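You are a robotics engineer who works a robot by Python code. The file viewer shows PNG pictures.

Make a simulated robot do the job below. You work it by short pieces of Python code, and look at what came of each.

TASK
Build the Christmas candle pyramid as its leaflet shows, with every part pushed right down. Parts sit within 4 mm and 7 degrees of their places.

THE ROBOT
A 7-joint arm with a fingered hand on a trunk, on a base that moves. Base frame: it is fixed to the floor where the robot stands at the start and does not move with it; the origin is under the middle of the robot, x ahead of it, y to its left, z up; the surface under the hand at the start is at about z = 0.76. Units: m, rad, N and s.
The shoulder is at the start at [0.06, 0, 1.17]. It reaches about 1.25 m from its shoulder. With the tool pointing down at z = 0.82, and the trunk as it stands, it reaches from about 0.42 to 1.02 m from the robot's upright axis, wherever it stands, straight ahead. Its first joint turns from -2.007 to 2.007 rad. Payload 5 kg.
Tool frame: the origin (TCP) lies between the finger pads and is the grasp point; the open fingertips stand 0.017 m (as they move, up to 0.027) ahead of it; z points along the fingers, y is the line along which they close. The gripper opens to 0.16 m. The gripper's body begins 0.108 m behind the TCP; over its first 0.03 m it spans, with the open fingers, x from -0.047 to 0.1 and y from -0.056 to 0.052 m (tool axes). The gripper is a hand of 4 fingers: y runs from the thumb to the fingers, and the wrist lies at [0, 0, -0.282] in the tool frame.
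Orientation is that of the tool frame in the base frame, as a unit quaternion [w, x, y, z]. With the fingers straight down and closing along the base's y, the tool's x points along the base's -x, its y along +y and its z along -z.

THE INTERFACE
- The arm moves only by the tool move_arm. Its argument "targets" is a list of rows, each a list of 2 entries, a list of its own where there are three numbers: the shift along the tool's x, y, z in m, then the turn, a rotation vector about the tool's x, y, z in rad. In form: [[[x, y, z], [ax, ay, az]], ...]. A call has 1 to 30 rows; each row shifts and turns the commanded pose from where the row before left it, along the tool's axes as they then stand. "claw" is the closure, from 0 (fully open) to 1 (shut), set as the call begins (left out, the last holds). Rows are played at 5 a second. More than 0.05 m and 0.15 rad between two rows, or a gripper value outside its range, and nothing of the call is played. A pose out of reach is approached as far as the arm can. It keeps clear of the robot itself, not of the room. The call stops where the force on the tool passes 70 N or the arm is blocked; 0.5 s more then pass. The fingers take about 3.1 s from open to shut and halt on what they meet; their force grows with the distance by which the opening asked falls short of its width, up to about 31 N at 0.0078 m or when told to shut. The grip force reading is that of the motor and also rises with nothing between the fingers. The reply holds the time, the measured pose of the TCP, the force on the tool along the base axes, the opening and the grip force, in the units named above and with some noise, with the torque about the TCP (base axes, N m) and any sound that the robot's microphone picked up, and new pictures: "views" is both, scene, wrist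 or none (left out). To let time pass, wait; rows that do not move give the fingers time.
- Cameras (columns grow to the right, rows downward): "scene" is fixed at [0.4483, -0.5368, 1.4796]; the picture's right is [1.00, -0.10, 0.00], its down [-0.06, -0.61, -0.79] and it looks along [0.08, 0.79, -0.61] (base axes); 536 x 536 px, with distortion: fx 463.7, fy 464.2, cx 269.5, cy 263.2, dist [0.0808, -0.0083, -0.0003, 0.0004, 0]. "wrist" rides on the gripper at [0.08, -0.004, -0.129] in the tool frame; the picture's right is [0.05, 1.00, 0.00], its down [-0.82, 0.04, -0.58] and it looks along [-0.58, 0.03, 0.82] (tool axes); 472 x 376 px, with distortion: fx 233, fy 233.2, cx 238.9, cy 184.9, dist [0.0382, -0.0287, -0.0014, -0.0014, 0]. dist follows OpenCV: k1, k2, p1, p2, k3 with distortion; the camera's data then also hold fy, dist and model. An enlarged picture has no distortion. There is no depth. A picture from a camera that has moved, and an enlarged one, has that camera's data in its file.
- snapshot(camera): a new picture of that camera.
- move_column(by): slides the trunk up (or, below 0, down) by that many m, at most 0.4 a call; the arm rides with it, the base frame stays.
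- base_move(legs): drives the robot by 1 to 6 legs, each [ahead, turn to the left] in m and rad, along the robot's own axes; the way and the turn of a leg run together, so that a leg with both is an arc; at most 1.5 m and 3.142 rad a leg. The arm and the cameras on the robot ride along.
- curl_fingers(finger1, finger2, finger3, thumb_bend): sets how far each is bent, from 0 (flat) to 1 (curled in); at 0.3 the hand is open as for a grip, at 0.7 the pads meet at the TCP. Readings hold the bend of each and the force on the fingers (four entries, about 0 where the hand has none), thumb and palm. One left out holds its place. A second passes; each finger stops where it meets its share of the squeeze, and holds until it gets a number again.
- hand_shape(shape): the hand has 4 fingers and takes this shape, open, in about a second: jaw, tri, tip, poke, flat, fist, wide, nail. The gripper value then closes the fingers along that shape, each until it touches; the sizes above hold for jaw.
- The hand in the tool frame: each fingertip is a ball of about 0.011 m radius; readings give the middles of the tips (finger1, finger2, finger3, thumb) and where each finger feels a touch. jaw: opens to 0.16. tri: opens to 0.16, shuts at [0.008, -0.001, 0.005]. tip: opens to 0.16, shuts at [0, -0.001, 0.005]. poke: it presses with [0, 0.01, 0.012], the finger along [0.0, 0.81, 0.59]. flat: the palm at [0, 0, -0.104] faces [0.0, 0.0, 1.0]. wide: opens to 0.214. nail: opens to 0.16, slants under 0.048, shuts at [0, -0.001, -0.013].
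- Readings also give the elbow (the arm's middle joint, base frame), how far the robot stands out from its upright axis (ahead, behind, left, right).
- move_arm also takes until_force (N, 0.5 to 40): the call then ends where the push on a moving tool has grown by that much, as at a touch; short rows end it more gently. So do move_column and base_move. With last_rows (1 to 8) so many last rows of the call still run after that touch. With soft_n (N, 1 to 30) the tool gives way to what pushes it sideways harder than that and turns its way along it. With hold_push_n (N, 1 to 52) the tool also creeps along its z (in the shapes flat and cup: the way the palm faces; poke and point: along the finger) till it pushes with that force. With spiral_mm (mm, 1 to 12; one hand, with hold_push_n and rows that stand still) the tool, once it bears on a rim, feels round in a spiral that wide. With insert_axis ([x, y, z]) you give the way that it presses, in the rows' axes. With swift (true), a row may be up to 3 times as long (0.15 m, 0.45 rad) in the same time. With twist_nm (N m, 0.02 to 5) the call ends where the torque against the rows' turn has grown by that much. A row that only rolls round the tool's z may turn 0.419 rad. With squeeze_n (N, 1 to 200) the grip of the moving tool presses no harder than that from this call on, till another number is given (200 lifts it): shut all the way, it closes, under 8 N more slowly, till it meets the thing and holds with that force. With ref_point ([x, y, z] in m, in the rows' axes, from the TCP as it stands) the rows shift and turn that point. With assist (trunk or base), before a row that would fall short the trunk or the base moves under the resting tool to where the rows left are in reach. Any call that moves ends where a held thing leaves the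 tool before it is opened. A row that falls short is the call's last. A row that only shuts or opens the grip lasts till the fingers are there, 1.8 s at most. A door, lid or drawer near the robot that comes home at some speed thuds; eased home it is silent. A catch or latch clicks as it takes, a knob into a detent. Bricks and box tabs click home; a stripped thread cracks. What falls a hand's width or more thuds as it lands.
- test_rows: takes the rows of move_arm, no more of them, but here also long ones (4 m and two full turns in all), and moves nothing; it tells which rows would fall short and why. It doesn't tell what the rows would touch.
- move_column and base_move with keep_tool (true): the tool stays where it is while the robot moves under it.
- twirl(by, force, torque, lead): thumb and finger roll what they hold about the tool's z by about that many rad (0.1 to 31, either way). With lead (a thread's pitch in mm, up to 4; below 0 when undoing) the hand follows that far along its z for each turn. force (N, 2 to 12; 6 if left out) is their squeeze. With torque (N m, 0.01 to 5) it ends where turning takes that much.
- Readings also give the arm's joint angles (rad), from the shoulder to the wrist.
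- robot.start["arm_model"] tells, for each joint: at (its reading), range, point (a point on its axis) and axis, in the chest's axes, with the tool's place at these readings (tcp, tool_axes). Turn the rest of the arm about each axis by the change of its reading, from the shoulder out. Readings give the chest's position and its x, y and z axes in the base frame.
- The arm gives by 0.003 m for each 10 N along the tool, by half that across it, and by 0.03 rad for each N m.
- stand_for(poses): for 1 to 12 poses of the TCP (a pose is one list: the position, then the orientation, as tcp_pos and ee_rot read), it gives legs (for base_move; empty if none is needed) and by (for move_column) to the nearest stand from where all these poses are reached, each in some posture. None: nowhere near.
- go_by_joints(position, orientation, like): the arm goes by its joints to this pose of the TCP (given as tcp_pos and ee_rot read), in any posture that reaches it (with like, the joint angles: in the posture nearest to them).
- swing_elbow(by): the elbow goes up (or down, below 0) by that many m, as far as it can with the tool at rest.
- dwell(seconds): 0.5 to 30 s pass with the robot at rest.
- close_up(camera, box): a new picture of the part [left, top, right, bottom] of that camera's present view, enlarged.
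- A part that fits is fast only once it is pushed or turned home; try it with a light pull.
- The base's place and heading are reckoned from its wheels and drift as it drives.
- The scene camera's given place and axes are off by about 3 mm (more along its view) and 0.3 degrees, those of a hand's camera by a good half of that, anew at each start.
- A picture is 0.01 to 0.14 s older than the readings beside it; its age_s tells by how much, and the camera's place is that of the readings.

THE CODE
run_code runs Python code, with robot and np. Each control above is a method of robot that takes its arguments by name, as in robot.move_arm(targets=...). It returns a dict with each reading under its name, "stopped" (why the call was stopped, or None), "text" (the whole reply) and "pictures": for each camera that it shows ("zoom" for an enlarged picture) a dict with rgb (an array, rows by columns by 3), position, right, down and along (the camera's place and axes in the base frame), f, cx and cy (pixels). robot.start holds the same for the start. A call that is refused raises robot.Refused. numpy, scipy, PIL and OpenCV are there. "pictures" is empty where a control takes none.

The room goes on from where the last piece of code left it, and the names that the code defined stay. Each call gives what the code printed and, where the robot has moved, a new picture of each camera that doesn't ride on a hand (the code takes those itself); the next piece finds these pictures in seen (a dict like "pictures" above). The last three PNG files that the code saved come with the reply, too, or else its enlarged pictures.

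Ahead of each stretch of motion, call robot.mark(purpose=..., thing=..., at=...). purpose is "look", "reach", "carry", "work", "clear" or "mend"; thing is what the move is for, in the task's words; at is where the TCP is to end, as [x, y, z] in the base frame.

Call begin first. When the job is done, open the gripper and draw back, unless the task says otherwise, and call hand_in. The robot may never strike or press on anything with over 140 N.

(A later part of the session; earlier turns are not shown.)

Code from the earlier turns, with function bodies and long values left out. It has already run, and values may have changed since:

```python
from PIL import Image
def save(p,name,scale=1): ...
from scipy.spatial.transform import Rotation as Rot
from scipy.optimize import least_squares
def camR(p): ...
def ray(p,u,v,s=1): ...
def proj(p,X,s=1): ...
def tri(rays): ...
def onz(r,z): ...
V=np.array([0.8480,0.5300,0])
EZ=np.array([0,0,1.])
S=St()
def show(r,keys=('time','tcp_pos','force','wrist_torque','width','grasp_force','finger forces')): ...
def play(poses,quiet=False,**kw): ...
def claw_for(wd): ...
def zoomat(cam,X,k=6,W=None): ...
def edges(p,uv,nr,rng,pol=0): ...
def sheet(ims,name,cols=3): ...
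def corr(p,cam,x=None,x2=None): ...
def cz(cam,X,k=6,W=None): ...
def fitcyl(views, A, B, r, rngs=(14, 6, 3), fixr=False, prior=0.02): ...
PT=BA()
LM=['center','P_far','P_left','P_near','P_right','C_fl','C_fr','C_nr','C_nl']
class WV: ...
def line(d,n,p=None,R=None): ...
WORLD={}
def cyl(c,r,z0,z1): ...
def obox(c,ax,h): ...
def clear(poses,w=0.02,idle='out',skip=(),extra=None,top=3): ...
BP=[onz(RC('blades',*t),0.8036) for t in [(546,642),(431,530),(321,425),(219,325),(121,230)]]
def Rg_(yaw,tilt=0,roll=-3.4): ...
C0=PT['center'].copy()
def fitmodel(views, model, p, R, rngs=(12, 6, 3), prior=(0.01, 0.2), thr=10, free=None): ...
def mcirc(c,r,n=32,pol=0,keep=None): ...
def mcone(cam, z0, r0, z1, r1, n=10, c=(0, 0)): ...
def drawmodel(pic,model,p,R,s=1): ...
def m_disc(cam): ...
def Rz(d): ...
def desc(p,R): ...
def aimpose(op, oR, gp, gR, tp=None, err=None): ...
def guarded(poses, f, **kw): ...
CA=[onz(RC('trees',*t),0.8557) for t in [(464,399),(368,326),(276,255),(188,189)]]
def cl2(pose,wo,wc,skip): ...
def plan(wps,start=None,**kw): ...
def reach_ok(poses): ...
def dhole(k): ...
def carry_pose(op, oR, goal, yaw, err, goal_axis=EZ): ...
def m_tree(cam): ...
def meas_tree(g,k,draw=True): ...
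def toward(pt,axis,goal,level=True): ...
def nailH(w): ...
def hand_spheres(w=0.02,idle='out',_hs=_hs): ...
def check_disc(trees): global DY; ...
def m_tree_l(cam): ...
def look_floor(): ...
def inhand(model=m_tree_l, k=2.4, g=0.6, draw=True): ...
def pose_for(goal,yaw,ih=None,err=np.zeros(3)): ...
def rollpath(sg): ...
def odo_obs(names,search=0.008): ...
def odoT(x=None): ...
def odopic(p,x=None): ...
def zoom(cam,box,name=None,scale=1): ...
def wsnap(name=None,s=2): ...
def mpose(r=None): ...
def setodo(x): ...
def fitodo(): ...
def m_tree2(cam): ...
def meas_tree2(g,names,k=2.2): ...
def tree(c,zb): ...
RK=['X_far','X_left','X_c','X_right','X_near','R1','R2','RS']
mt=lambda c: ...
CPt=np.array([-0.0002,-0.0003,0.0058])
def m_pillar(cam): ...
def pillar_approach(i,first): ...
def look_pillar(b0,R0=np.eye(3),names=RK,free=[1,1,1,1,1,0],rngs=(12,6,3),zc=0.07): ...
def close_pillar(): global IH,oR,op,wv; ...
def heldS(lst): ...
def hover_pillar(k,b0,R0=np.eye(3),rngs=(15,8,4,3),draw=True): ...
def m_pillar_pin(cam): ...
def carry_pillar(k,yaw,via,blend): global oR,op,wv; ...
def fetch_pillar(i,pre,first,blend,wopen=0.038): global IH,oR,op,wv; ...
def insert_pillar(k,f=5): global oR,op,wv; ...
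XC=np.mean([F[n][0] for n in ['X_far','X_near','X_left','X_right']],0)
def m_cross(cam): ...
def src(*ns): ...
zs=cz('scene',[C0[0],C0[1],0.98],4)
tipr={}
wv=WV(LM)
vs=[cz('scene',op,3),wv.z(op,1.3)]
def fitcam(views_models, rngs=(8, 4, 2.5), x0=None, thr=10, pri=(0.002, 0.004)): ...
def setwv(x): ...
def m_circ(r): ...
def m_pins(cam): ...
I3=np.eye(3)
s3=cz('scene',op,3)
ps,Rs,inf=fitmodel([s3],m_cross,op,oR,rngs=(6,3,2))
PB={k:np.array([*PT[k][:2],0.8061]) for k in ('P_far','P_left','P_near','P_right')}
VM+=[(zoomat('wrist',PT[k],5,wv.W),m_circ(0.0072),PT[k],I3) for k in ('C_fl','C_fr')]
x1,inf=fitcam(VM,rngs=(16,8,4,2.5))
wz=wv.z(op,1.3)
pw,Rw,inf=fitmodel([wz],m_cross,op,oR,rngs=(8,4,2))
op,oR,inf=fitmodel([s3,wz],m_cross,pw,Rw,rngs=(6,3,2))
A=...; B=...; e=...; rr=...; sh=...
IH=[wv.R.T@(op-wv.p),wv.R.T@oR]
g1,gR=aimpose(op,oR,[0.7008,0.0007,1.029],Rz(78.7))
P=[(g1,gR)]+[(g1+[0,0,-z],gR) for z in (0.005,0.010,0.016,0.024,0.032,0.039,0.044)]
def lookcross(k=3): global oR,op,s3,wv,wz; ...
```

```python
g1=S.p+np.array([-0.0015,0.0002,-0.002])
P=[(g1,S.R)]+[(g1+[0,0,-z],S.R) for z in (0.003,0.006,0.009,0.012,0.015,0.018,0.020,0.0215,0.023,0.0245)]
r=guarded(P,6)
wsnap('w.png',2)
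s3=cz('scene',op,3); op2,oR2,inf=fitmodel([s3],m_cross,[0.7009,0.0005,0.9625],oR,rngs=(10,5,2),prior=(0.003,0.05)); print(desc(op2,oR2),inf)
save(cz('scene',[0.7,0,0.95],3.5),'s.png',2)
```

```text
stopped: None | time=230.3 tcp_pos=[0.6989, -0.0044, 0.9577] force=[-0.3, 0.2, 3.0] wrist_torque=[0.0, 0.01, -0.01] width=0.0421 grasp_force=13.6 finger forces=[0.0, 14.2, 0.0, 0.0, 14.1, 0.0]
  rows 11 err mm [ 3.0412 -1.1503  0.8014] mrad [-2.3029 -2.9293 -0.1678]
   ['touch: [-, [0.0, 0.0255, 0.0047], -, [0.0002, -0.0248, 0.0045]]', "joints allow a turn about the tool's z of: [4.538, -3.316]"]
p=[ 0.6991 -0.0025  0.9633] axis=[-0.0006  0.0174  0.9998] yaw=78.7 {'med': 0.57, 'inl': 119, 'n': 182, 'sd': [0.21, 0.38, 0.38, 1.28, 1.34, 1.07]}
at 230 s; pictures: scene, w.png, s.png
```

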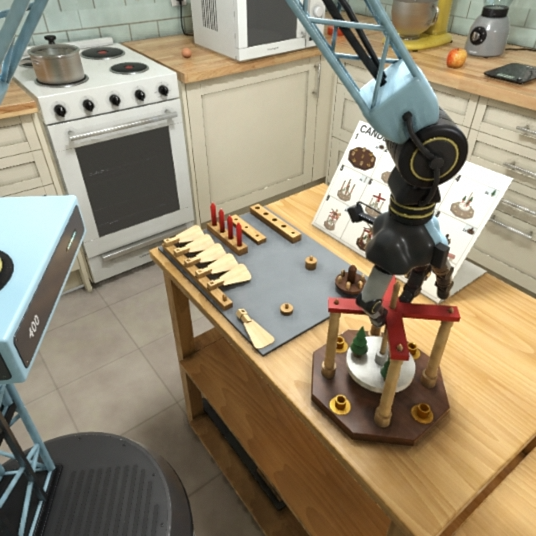

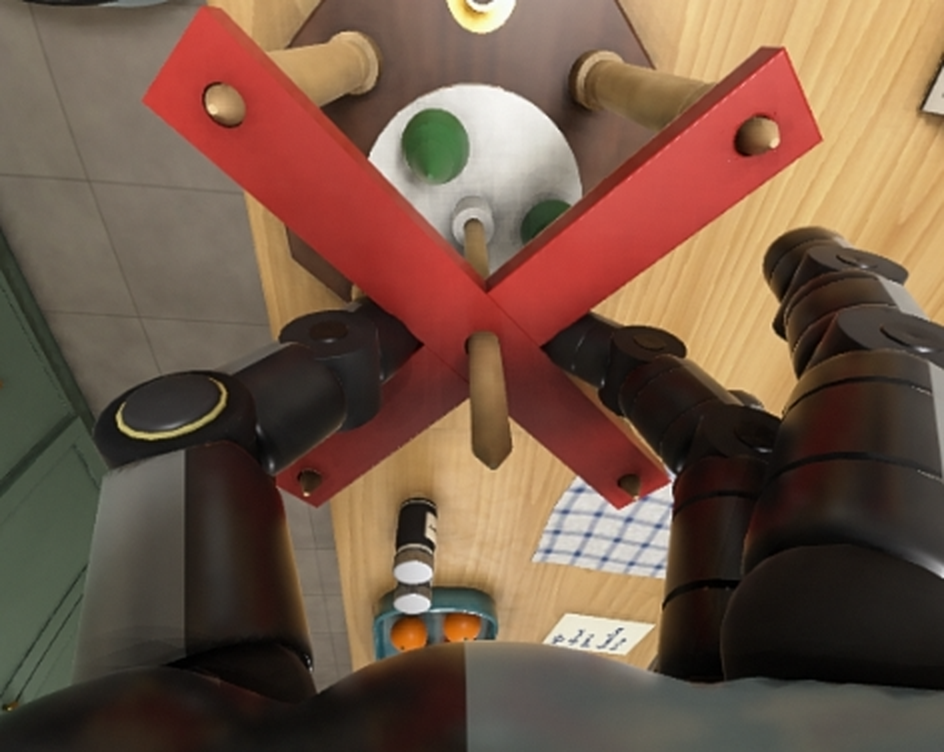

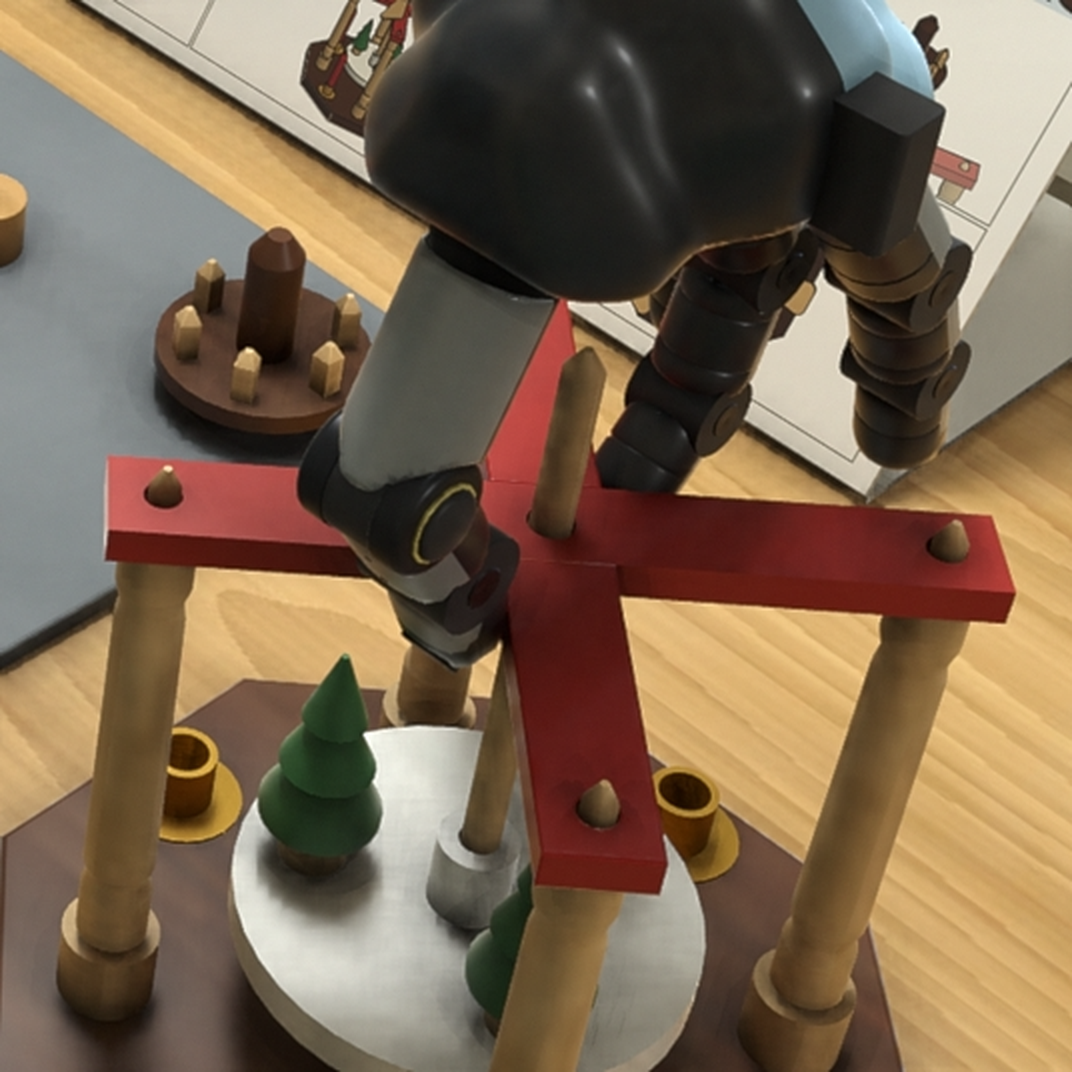

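```python
robot.mark(purpose='work',thing='cross',at=(S.p+[0,0,-0.002]).tolist())
r=play(line([0,0,-0.002],2)+[(S.p+[0,0,-0.002],S.R)])
lookcross()
```

```text
stopped: None | time=231.0 tcp_pos=[0.6991, -0.0042, 0.9572] force=[0.0, 0.5, 6.0] wrist_torque=[-0.04, 0.05, 0.0] width=0.0425 grasp_force=14.0 finger forces=[0.1, 16.2, 0.0, 0.1, 17.0, 0.0]
  rows 3 err mm [ 3.2403 -0.9493  2.3014] mrad [-2.3029 -2.9293 -0.1678]
   ['touch: [-, [-0.0005, 0.0241, 0.005], -, [0.0001, -0.0247, 0.0036]]', "joints allow a turn about the tool's z of: [4.538, -3.316]"]
{'med': 0.56, 'inl': 60, 'n': 85} [-1.958   0.2141 -0.5229  4.4011 -2.7221 -4.9983]
true-cmd [ 2.3 -2.2  3.2] [-2.7 -9.6 -2.8]
both p=[0.7003 0.     0.9614] axis=[-0.0088  0.0033  1.    ] yaw=78.7 {'med': 0.52, 'inl': 277, 'n': 367, 'sd': [0.04, 0.03, 0.05, 0.87, 0.74, 0.45]}
in tool [0.6719 1.5428 3.3174] [-178.5284   -1.5658   45.1346]
at 231 s; pictures: scene, w.png, o.png
```

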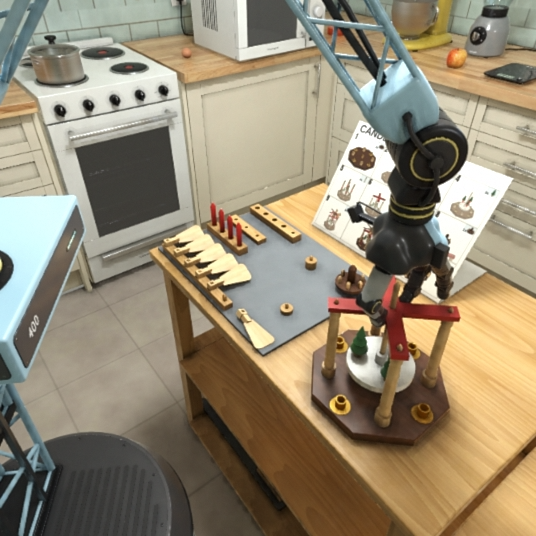

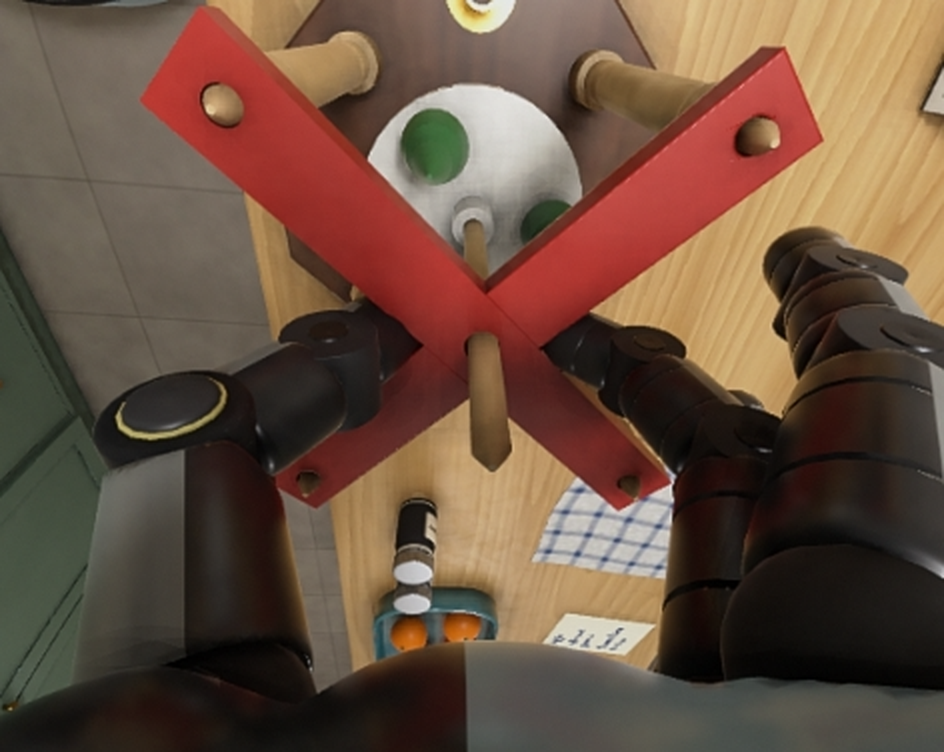

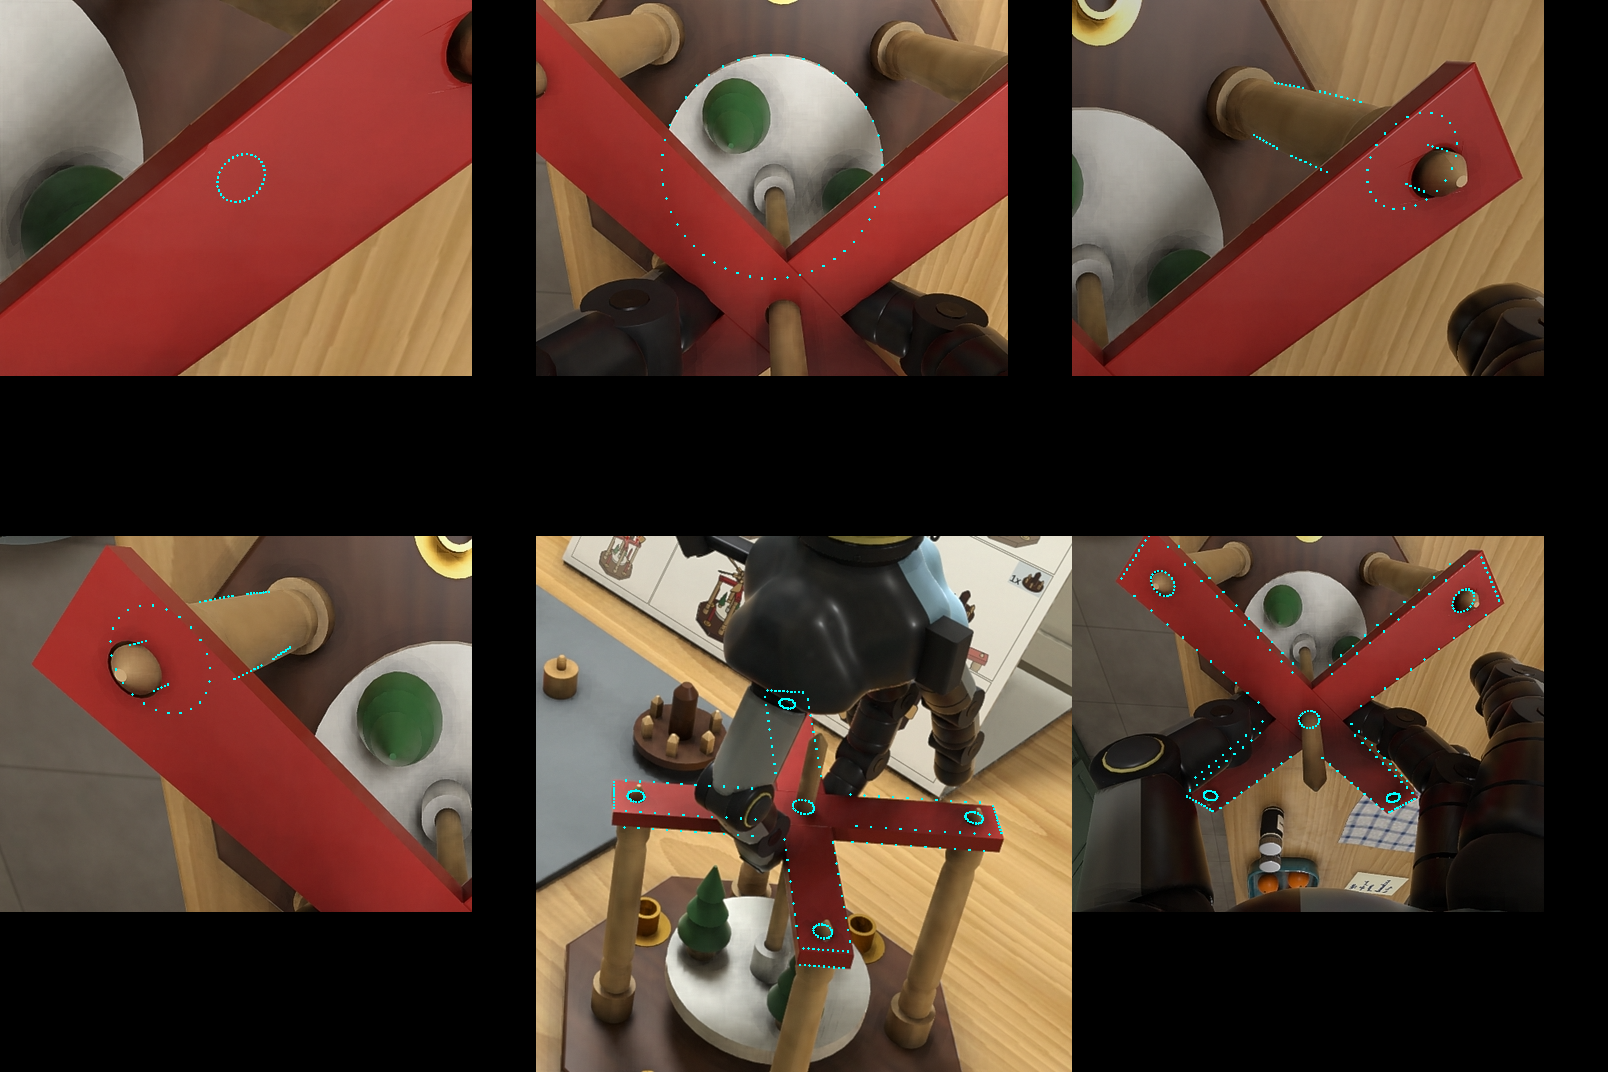

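```python
e1=Rz(78.7)@[1,0,0]; e2=Rz(168.7)@[1,0,0]
WORLD['cross']=[obox([*C0[:2],0.9557],e1,[0.102,0.0125,0.006]),obox([*C0[:2],0.9557],e2,[0.102,0.0125,0.006])]
WORLD['jar']=[cyl([0.85,-0.28],0.035,0.76,0.88)]
print(CA, WORLD['racks'], WORLD['sockets'][:2], WORLD['base'], WORLD['ptree0'])
for k,ph in [('C_fl',123.7),('C_fr',33.7),('C_nl',213.7),('C_nr',303.7)]:
    for tilt in (15,20,25,30,35,40):
        R=Rg_(ph-90,tilt,-2.5); out=[]
        for z in (0.842,0.87):
            p=np.array([*PT[k][:2],z])-R@CPt
            out.append(cl2((p,R),0.03,0.014,()))
        print(k,tilt,out)
zc=cz('scene',CA[1]+[0,0,-0.03],6); save(zc,'s.png',2)
zj=cz('scene',[0.85,-0.28,0.8],3); save(zj,'j.png',1)
```

```text
[array([0.4648, 0.4414, 0.8557]), array([0.4435, 0.4754, 0.8557]), array([0.4223, 0.5098, 0.8557]), array([0.401 , 0.5433, 0.8557])] [('b', array([0.5673, 0.5484, 0.78  ]), array([[-0.53 , -0.848,  0.   ],
       [ 0.848, -0.53 ,  0.   ],
       [ 0.   ,  0.   ,  1.   ]]), array([0.1  , 0.015, 0.011])), ('b', array([0.4876, 0.5292, 0.777 ]), array([[-0.53 , -0.848,  0.   ],
       [ 0.848, -0.53 ,  0.   ],
       [ 0.   ,  0.   ,  1.   ]]), array([0.07 , 0.014, 0.007])), ('b', array([0.4332, 0.4928, 0.78  ]), array([[-0.53 , -0.848,  0.   ],
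       [ 0.848, -0.53 ,  0.   ],
       [ 0.   ,  0.   ,  1.   ]]), array([0.08 , 0.014, 0.009])), ('b', array([0.3572, 0.3419, 0.778 ]), array([[-0.53 , -0.848,  0.   ],
       [ 0.848, -0.53 ,  0.   ],
       [ 0.   ,  0.   ,  1.   ]]), array([0.145 , 0.012 , 0.0075])), ('c', array([0.4234, 0.2359]), 0.005, 0.78, 0.804)] [('c', array([0.7184, 0.0892]), 0.0135, 0.78, 0.804), ('c', array([0.6124, 0.0186]), 0.0135, 0.78, 0.804)] [('c', array([0.7007, 0.0009]), 0.13, 0.764, 0.782)] [('c', array([0.7356, 0.0218]), 0.016, 0.8447, 0.8502000000000001), ('c', array([0.7356, 0.0218]), 0.0135, 0.8502000000000001, 0.8562000000000001), ('c', array([0.7356, 0.0218]), 0.0124, 0.8562000000000001, 0.8662000000000001), ('c', array([0.7356, 0.0218]), 0.0105, 0.8662000000000001, 0.8722000000000001), ('c', array([0.7356, 0.0218]), 0.0084, 0.8722000000000001, 0.8832000000000001), ('c', array([0.7356, 0.0218]), 0.006, 0.8832000000000001, 0.8922000000000001), ('c', array([0.7356, 0.0218]), 0.003, 0.8922000000000001, 0.9012), ('c', array([0.7356, 0.0218]), 0.009, 0.8282, 0.8447)]
C_fl 15 [(0.4, 'ppP_far', 'idle', 0), (-3.7, 'cross', 'idle', 0)]
C_fl 20 [(5.2, 'ppP_far', 'idle', 0), (1.6, 'cross', 'idle', 0)]
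C_fl 25 [(8.8, 'ppP_far', 'idle', 0), (7.1, 'cross', 'idle', 0)]
C_fl 30 [(11.7, 'ppP_far', 'idle', 0), (11.7, 'ppP_far', 'idle', 0)]
C_fl 35 [(12.9, 'ppP_far', 'idle', 0), (12.9, 'ppP_far', 'idle', 0)]
C_fl 40 [(13.9, 'ppP_far', 'idle', 0), (13.9, 'ppP_far', 'idle', 0)]
C_fr 15 [(0.5, 'ppP_right', 'idle', 0), (-3.8, 'cross', 'idle', 0)]
C_fr 20 [(5.2, 'ppP_right', 'idle', 0), (1.6, 'cross', 'idle', 0)]
C_fr 25 [(8.8, 'ppP_right', 'idle', 0), (7.0, 'cross', 'idle', 0)]
C_fr 30 [(11.7, 'ppP_right', 'idle', 0), (11.7, 'ppP_right', 'idle', 0)]
C_fr 35 [(12.9, 'ppP_right', 'idle', 0), (12.9, 'ppP_right', 'idle', 0)]
C_fr 40 [(13.8, 'ppP_right', 'idle', 0), (13.8, 'ppP_right', 'idle', 0)]
C_nl 15 [(0.4, 'ppP_left', 'idle', 0), (-3.7, 'cross', 'idle', 0)]
C_nl 20 [(5.2, 'ppP_left', 'idle', 0), (1.6, 'cross', 'idle', 0)]
C_nl 25 [(8.8, 'ppP_left', 'idle', 0), (7.1, 'cross', 'idle', 0)]
C_nl 30 [(11.7, 'ppP_left', 'idle', 0), (11.7, 'ppP_left', 'idle', 0)]
C_nl 35 [(12.9, 'ppP_left', 'idle', 0), (12.9, 'ppP_left', 'idle', 0)]
C_nl 40 [(13.8, 'ppP_left', 'idle', 0), (13.8, 'ppP_left', 'idle', 0)]
C_nr 15 [(0.4, 'ppP_near', 'idle', 0), (-3.8, 'cross', 'idle', 0)]
C_nr 20 [(5.2, 'ppP_near', 'idle', 0), (1.6, 'cross', 'idle', 0)]
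C_nr 25 [(8.8, 'ppP_near', 'idle', 0), (7.1, 'cross', 'idle', 0)]
C_nr 30 [(11.7, 'ppP_near', 'idle', 0), (11.7, 'ppP_near', 'idle', 0)]
C_nr 35 [(12.9, 'ppP_near', 'idle', 0), (12.9, 'ppP_near', 'idle', 0)]
C_nr 40 [(13.9, 'ppP_near', 'idle', 0), (13.9, 'ppP_near', 'idle', 0)]
at 231 s; pictures: s.png, j.png
```

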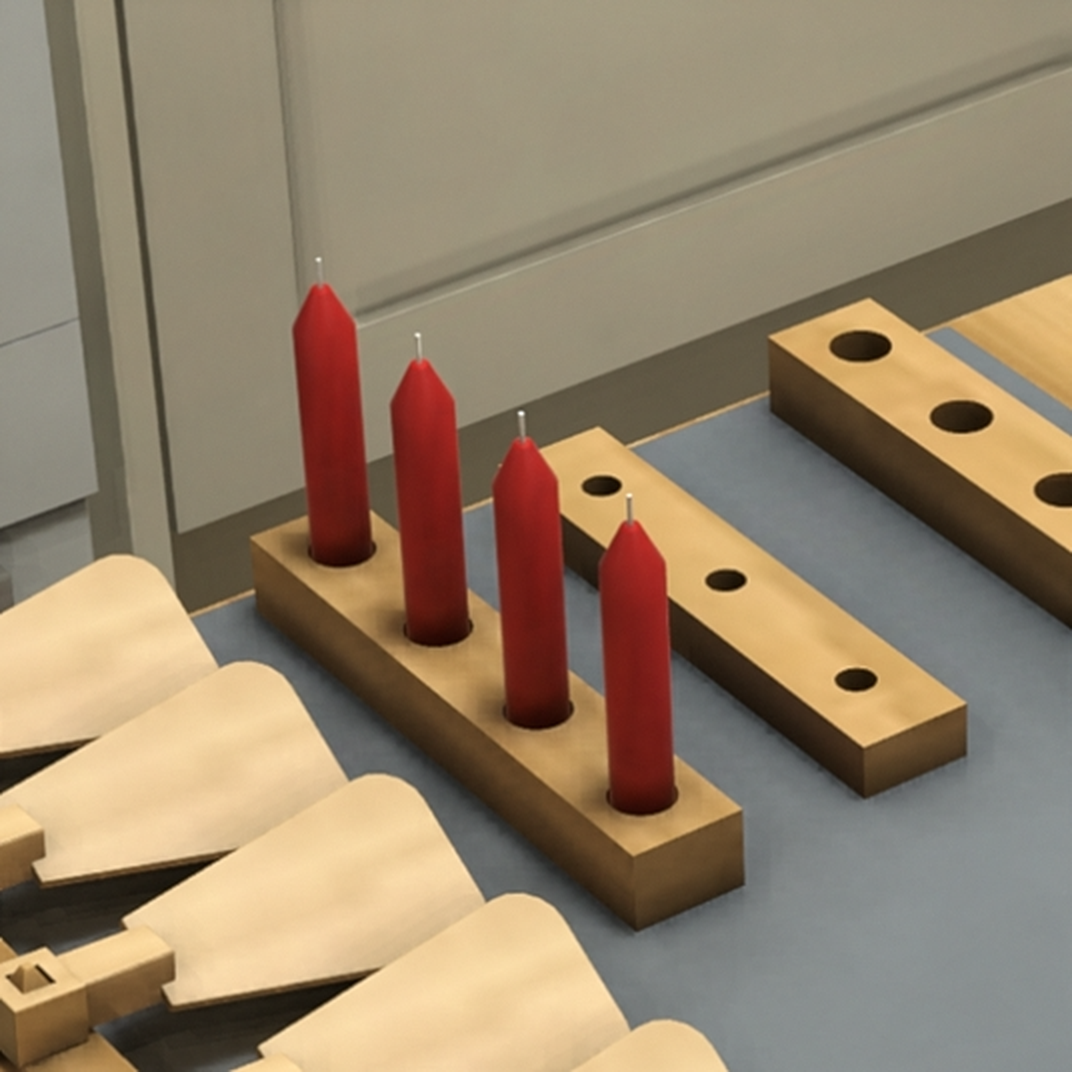

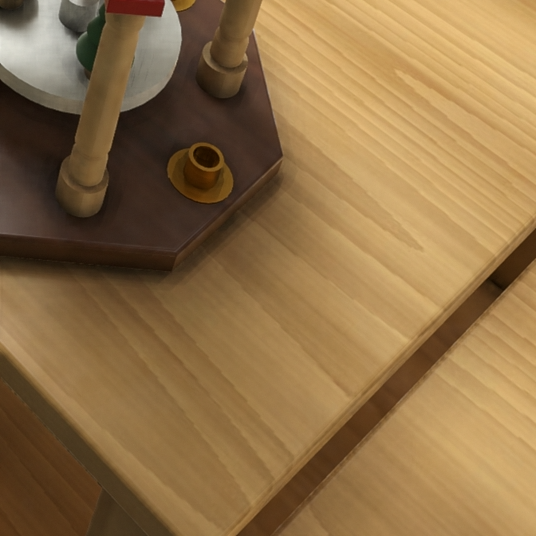

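```python
Wc=corr(wv.W,'wrist'); print('jar',onz(ray(Wc,417,510,2),0.764),onz(ray(Wc,415,573,2),0.87))
for tilt in (25,30,35):
  for dl in (0,8,16,24):
    ph=123.7; k='C_fl'; R=Rg_(ph-90+dl,tilt,-2.5); out=[]
    for z in (0.841,0.872):
        p=np.array([*PT[k][:2],z])-R@CPt
        out.append(cl2((p,R),0.03,0.014,()))
    print(tilt,dl,out)
# candle sizes
for i,(tip,sh,hole) in enumerate([((632,520),(632,568),(642,796)),((522,437),(525,483),(537,712)),((420,359),(423,404),(438,630)),((321,284),(324,327),(341,551))]):
    H=onz(ray(zc,*hole,2),0.789); 
    print(i,H, [np.round(tri([ray(zc,*q,2),(H,EZ)])[0],4) for q in (tip,sh)])
A,B,rr,e,sh=fitcyl([(zc,0.15,0.9)],[*CA[0][:2],0.789],[*CA[0][:2],0.845],0.007,prior=0.001); print(A,B,rr,e,sh)
for yaw in (-20,-5,10,32,50,70,90,170,190,212):
    R=Rg_(yaw,30,-2.5); o=[]
    for i in range(4):
        p=np.array([*CA[i][:2],0.832])-R@CPt
        o.append(cl2((p,R),0.032,0.014,['candle%d'%j for j in range(i+1)])[:3])
    print(yaw,o)
```

```text
jar [ 0.8547 -0.3014  0.764 ] [ 0.829  -0.2502  0.87  ]
25 0 [(8.8, 'ppP_far', 'idle', 0), (6.5, 'cross', 'idle', 0)]
25 8 [(18.9, 'cross', 'palm', 0), (15.5, 'cross', 'idle', 0)]
25 16 [(12.3, 'cross', 'palm', 0), (14.1, 'ppP_left', 'thumb', 0)]
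25 24 [(5.1, 'ppP_left', 'thumb', 0), (5.1, 'ppP_left', 'thumb', 0)]
30 0 [(11.7, 'ppP_far', 'idle', 0), (11.7, 'ppP_far', 'idle', 0)]
30 8 [(20.8, 'ppP_far', 'idle', 0), (20.8, 'ppP_far', 'idle', 0)]
30 16 [(16.7, 'ppP_left', 'thumb', 0), (16.7, 'ppP_left', 'thumb', 0)]
30 24 [(9.3, 'ppP_left', 'thumb', 0), (9.3, 'ppP_left', 'thumb', 0)]
35 0 [(12.9, 'ppP_far', 'idle', 0), (12.9, 'ppP_far', 'idle', 0)]
35 8 [(21.7, 'ppP_far', 'idle', 0), (21.7, 'ppP_far', 'idle', 0)]
35 16 [(18.6, 'ppP_left', 'thumb', 0), (18.6, 'ppP_left', 'thumb', 0)]
35 24 [(11.6, 'ppP_left', 'thumb', 0), (11.6, 'ppP_left', 'thumb', 0)]
0 [0.4647 0.4376 0.789 ] [array([0.465 , 0.4376, 0.8583]), array([0.4648, 0.4376, 0.8466])]
1 [0.4434 0.4711 0.789 ] [array([0.4435, 0.4711, 0.8587]), array([0.4436, 0.4711, 0.8474])]
2 [0.4225 0.5052 0.789 ] [array([0.4226, 0.5052, 0.8585]), array([0.4226, 0.5052, 0.8473])]
3 [0.4011 0.5393 0.789 ] [array([0.4014, 0.5394, 0.8582]), array([0.4013, 0.5394, 0.8473])]
[0.4648 0.4414 0.789 ] [0.465  0.4413 0.845 ] 0.006896014163614987 0.19406138493766217 1.0
-20 [(-8.2, 'candle1', 'thumb'), (-7.8, 'candle2', 'thumb'), (-8.7, 'candle3', 'thumb'), (20.8, 'blade4', 'thumbtip')]
-5 [(-0.5, 'candle1', 'thumb'), (-0.0, 'candle2', 'thumb'), (-0.9, 'candle3', 'thumb'), (17.5, 'blade4', 'thumbtip')]
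10 [(7.8, 'candle1', 'thumb'), (8.3, 'candle2', 'thumb'), (7.4, 'candle3', 'thumb'), (14.9, 'blade4', 'thumbtip')]
32 [(14.0, 'blade2', 'thumbtip'), (13.8, 'blade3', 'thumbtip'), (13.9, 'blade3', 'thumbtip'), (13.7, 'blade4', 'thumbtip')]
50 [(14.6, 'blade2', 'thumbtip'), (14.7, 'blade2', 'thumbtip'), (14.5, 'blade3', 'thumbtip'), (14.3, 'blade4', 'thumbtip')]
70 [(3.3, 'candle1', 'f2'), (3.3, 'candle2', 'f2'), (3.3, 'candle3', 'f2'), (17.0, 'blade4', 'thumbtip')]
90 [(-9.0, 'candle1', 'f2'), (-9.0, 'candle2', 'f2'), (-9.1, 'candle3', 'f2'), (22.7, 'blade4', 'thumbtip')]
170 [(6.2, 'blade3', 'idle'), (6.2, 'blade3', 'idle'), (6.2, 'blade4', 'idle'), (19.6, 'blade4', 'idle')]
190 [(6.2, 'blade2', 'idle'), (6.2, 'blade3', 'idle'), (6.2, 'blade4', 'idle'), (6.2, 'blade4', 'idle')]
212 [(6.2, 'blade1', 'idle'), (6.2, 'blade2', 'idle'), (6.2, 'blade3', 'idle'), (6.2, 'blade4', 'idle')]
at 231 s; pictures: none, as the robot has not moved
```

```python
WORLD['jar']=[cyl([0.855,-0.30],0.03,0.76,0.88)]
def m_candle(cam):  # origin: the cone's tip
    return mcone(cam,-0.064,0.0069,-0.013,0.0069,14)+mcone(cam,-0.0105,0.0066,-0.001,0.0019,6)
CPt=np.array(CPt); print(CPt)
ER=np.array([0.002,-0.0012,-0.0003])
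def candle_pose(i,yaw,z=0.833,tilt=30):
    R=Rg_(yaw,tilt,-2.8); return np.array([*CA[i][:2],z])-R@CPt-ER,R
pgc,Rc=candle_pose(0,48)
ph=pgc+[0,0,0.012]-0.012*Rc[:,2]
p0=S.p.copy(); R0_=S.R.copy()
P1=[(p0+[0,0,0.002],R0_),(p0+[0,0,0.003],R0_),(p0+[0,0,0.004],R0_),(p0+[0,0,0.012],R0_),(p0+[0,0,0.028],R0_)]
Pall=plan([(p0+[-0.003,0.005,0.052],R0_),(p0+[-0.065,0.10,0.052],R0_),(ph+[0.0,0.0,0.075],Rc),(ph,Rc)],start=P1[-1],blend=0.05,v=0.04,v0=0.5)
k=next(i for i,(p,R) in enumerate(Pall) if np.linalg.norm((p-p0)[:2])>0.05)
print(len(Pall),k,clear(P1[3:]+Pall[:k+1],0.062,'both',top=4),clear(Pall[k:],0.034,'both',top=4),clear(Pall[k:],0.062,'both',top=2)); print(reach_ok(P1+Pall))
```

```text
[-0.0002 -0.0003  0.0058]
17 2 [(0.9, 'cross', 'f2tip', 0), (18.0, 'spindle', 'f2tip', 0), (22.0, 'ppP_left', 'thumbtip', 3), (24.4, 'ppP_far', 'idle', 0)] [(9.8, 'candle0', 'f2tip', 14), (15.6, 'candle1', 'f2tip', 14), (33.2, 'cross', 'thumbtip', 0), (33.8, 'ppP_far', 'idle', 0)] [(23.1, 'candle0', 'f2tip', 14), (23.3, 'candle1', 'f2tip', 14)]
every row is in reach
at 231 s; pictures: scene
```

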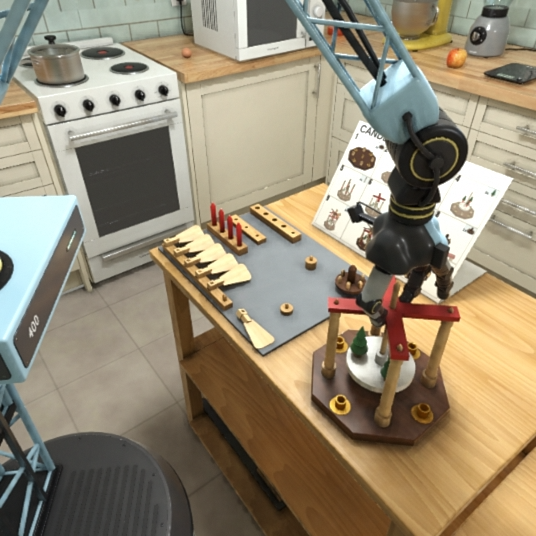

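```python
robot.mark(purpose='clear',thing='cross',at=P1[-1][0].tolist())
P1=[(p0+[0,0,0.002],R0_),(p0+[0,0,0.003],R0_),(p0+[0,0,0.004],R0_),(p0+[0,0,0.008],R0_),(p0+[0,0,0.018],R0_),(p0+[0,0,0.030],R0_)]
r=play(P1,claw=claw_for(0.066),quiet=True); show(r)
assert not r['stopped']
robot.mark(purpose='reach',thing='candle',at=pgc.tolist())
r=play(Pall)
wv=WV([k for k in RK if not k.startswith('X_')]); wsnap('w.png',2)
save(cz('scene',CA[0],4),'s.png',2); save(cz('scene',[0.7,0,0.9],3),'b.png',2)
```

```text
stopped: None | time=232.7 tcp_pos=[0.6987, -0.0031, 0.9856] force=[-0.7, 0.2, 0.0] wrist_torque=[0.01, 0.03, 0.02] width=0.0664 grasp_force=0.1 finger forces=[0.0, 0.1, 0.1, 0.1, 0.0, 0.1]
stopped: None | time=236.6 tcp_pos=[0.4592, 0.4438, 0.8607] force=[-0.9, 0.6, 1.2] wrist_torque=[0.0, 0.02, -0.01] width=0.0664 grasp_force=0.0 finger forces=[0.0, 0.0, 0.0, 0.0, 0.0, 0.2]
  rows 17 err mm [ 2.5865 -1.4889  0.696 ] mrad [-2.6712  2.7514 -0.5927]
   ["joints allow a turn about the tool's z of: [2.793, -4.189]"]
view fit ['R1', 'RS', 'R0'] res 0.24 true-cmd [ 1.7 -2.8  0.8] [-3.3  1.8 -3.2]
at 237 s; pictures: scene, w.png, s.png, b.png
```

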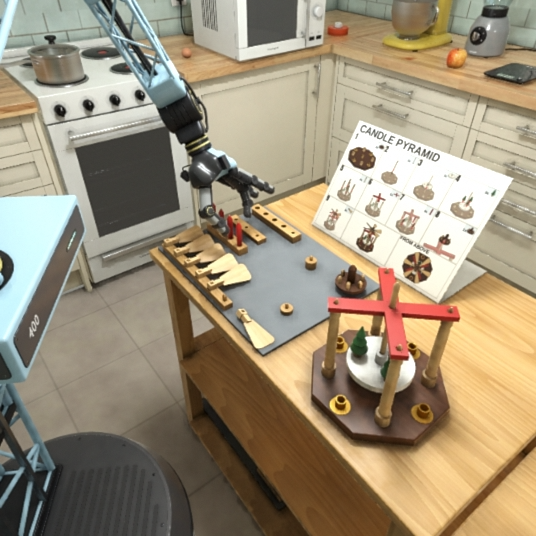

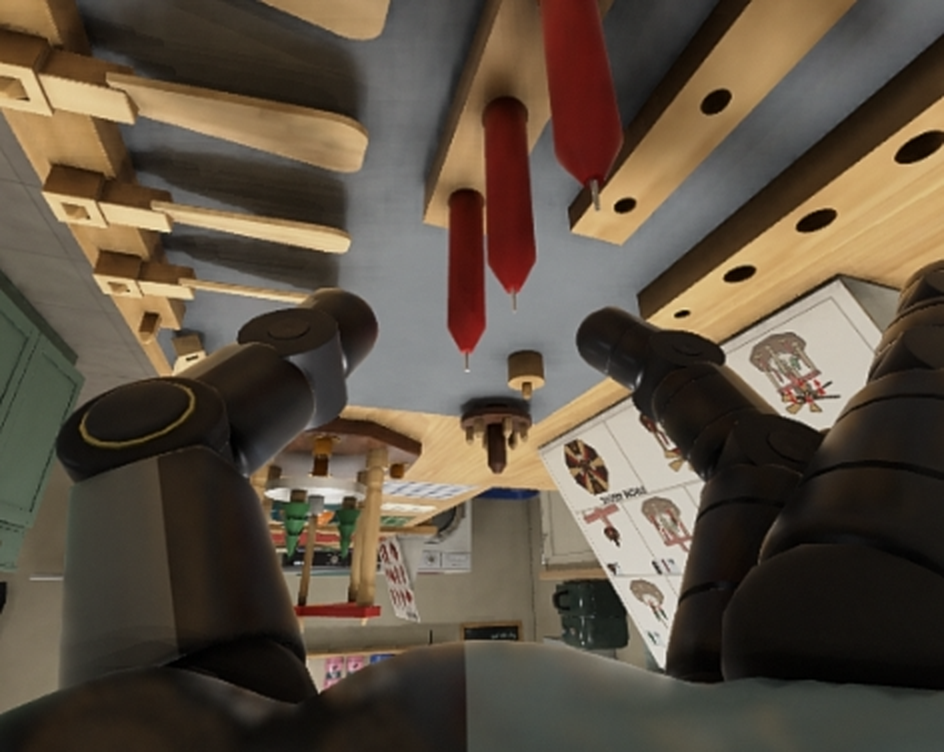

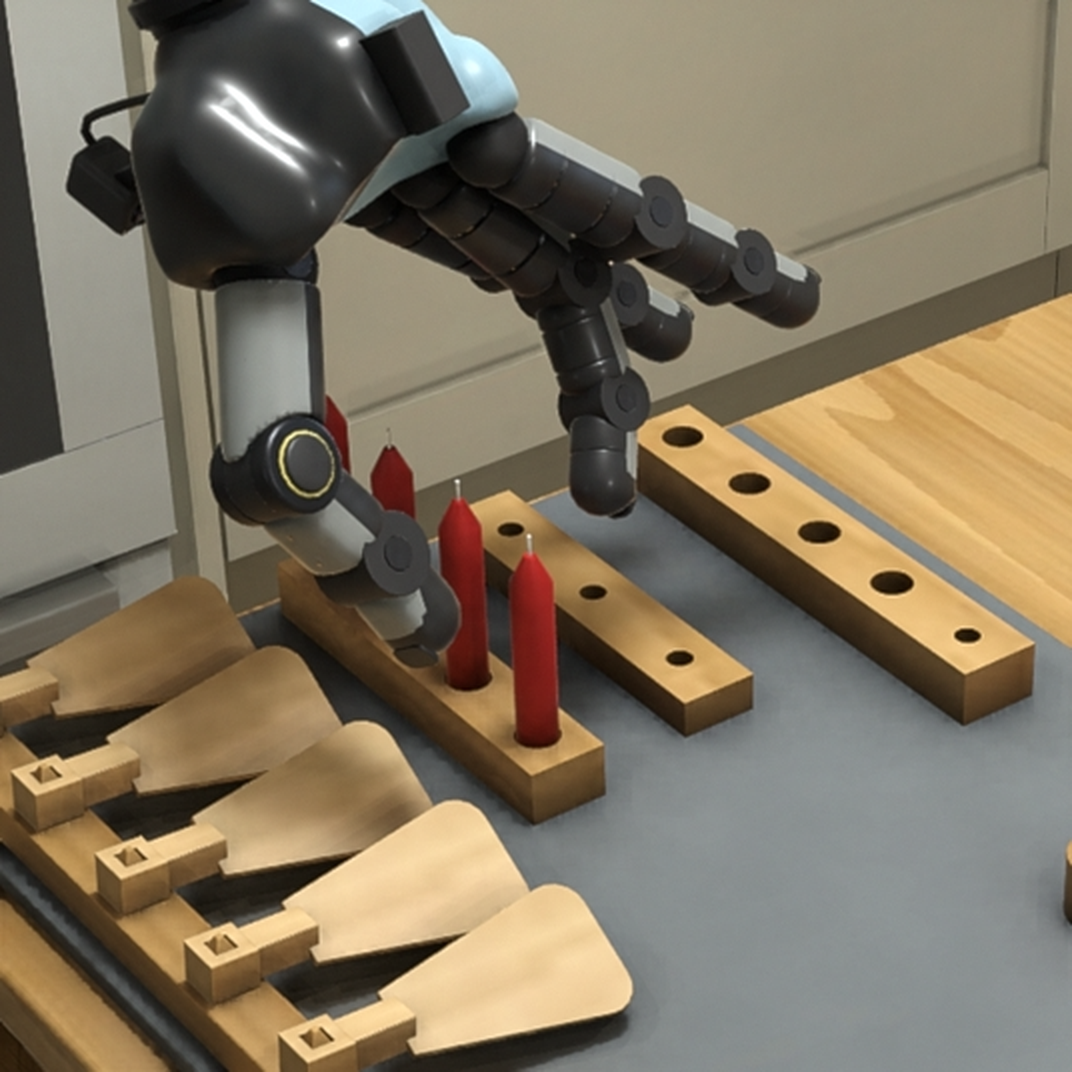

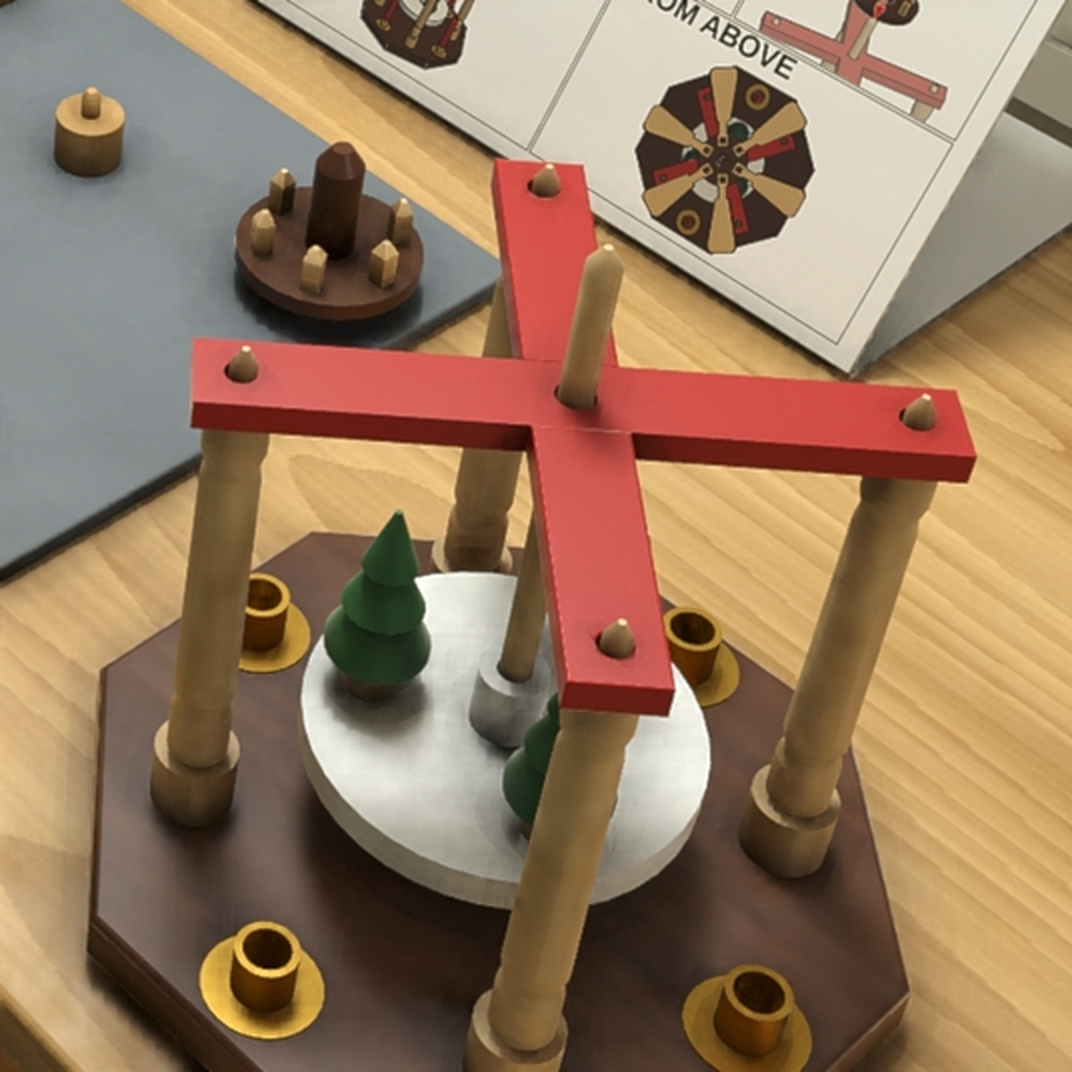

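```python
WORLD['xstand']=[cyl(XC,0.014,0.77,0.79),cyl(XC,0.005,0.79,0.803)]
CP_=[]
for i in range(3):
    vs=[zc,wv.z(CA[i]+[0,0,-0.03],3 if i<2 else 2)]
    p,R,inf=fitmodel(vs,m_candle,CA[i],I3,rngs=(14,6,3),prior=(0.01,0.03),free=[1,1,1,1,1,0]); print(i,desc(p,R),inf); CP_.append((p,R,vs))
sheet([drawmodel(v,m_candle,p,R) for p,R,vs in CP_ for v in vs[1:]]+[drawmodel(zc,m_candle,*CP_[0][:2])],'o.png',2)
BLV=[wv.z(BP[j]+0.04*V,2.5) for j in range(3)]
p,R,_=CP_[0]; gpt=p+R@[0,0,-0.0235]; print('grip point in tool',1000*wv.R.T@(gpt-wv.p))
sheet([Image.fromarray(np.asarray(b['rgb']).astype(np.uint8)).resize((944,752),Image.LANCZOS) for b in BLV[1:]],'bl.png',2)
```

```text
0 p=[0.4648 0.4375 0.8581] axis=[-0.0003 -0.0001  1.    ] yaw=0.0 {'med': 0.19, 'inl': 85, 'n': 86, 'sd': [0.07, 0.07, 0.07, 2.09, 1.95, 12.0]}
1 p=[0.4438 0.4716 0.858 ] axis=[ 0.0027 -0.003   1.    ] yaw=0.0 {'med': 0.17, 'inl': 85, 'n': 86, 'sd': [0.07, 0.06, 0.06, 1.63, 2.0, 12.0]}
2 p=[0.4221 0.5182 0.8501] axis=[ 0.0025 -0.1441  0.9896] yaw=0.0 {'med': 0.2, 'inl': 51, 'n': 52, 'sd': [0.09, 0.57, 0.45, 12.36, 2.24, 12.0]}
grip point in tool [ 4.0921 -2.1451 28.5191]
at 237 s; pictures: o.png, bl.png
```

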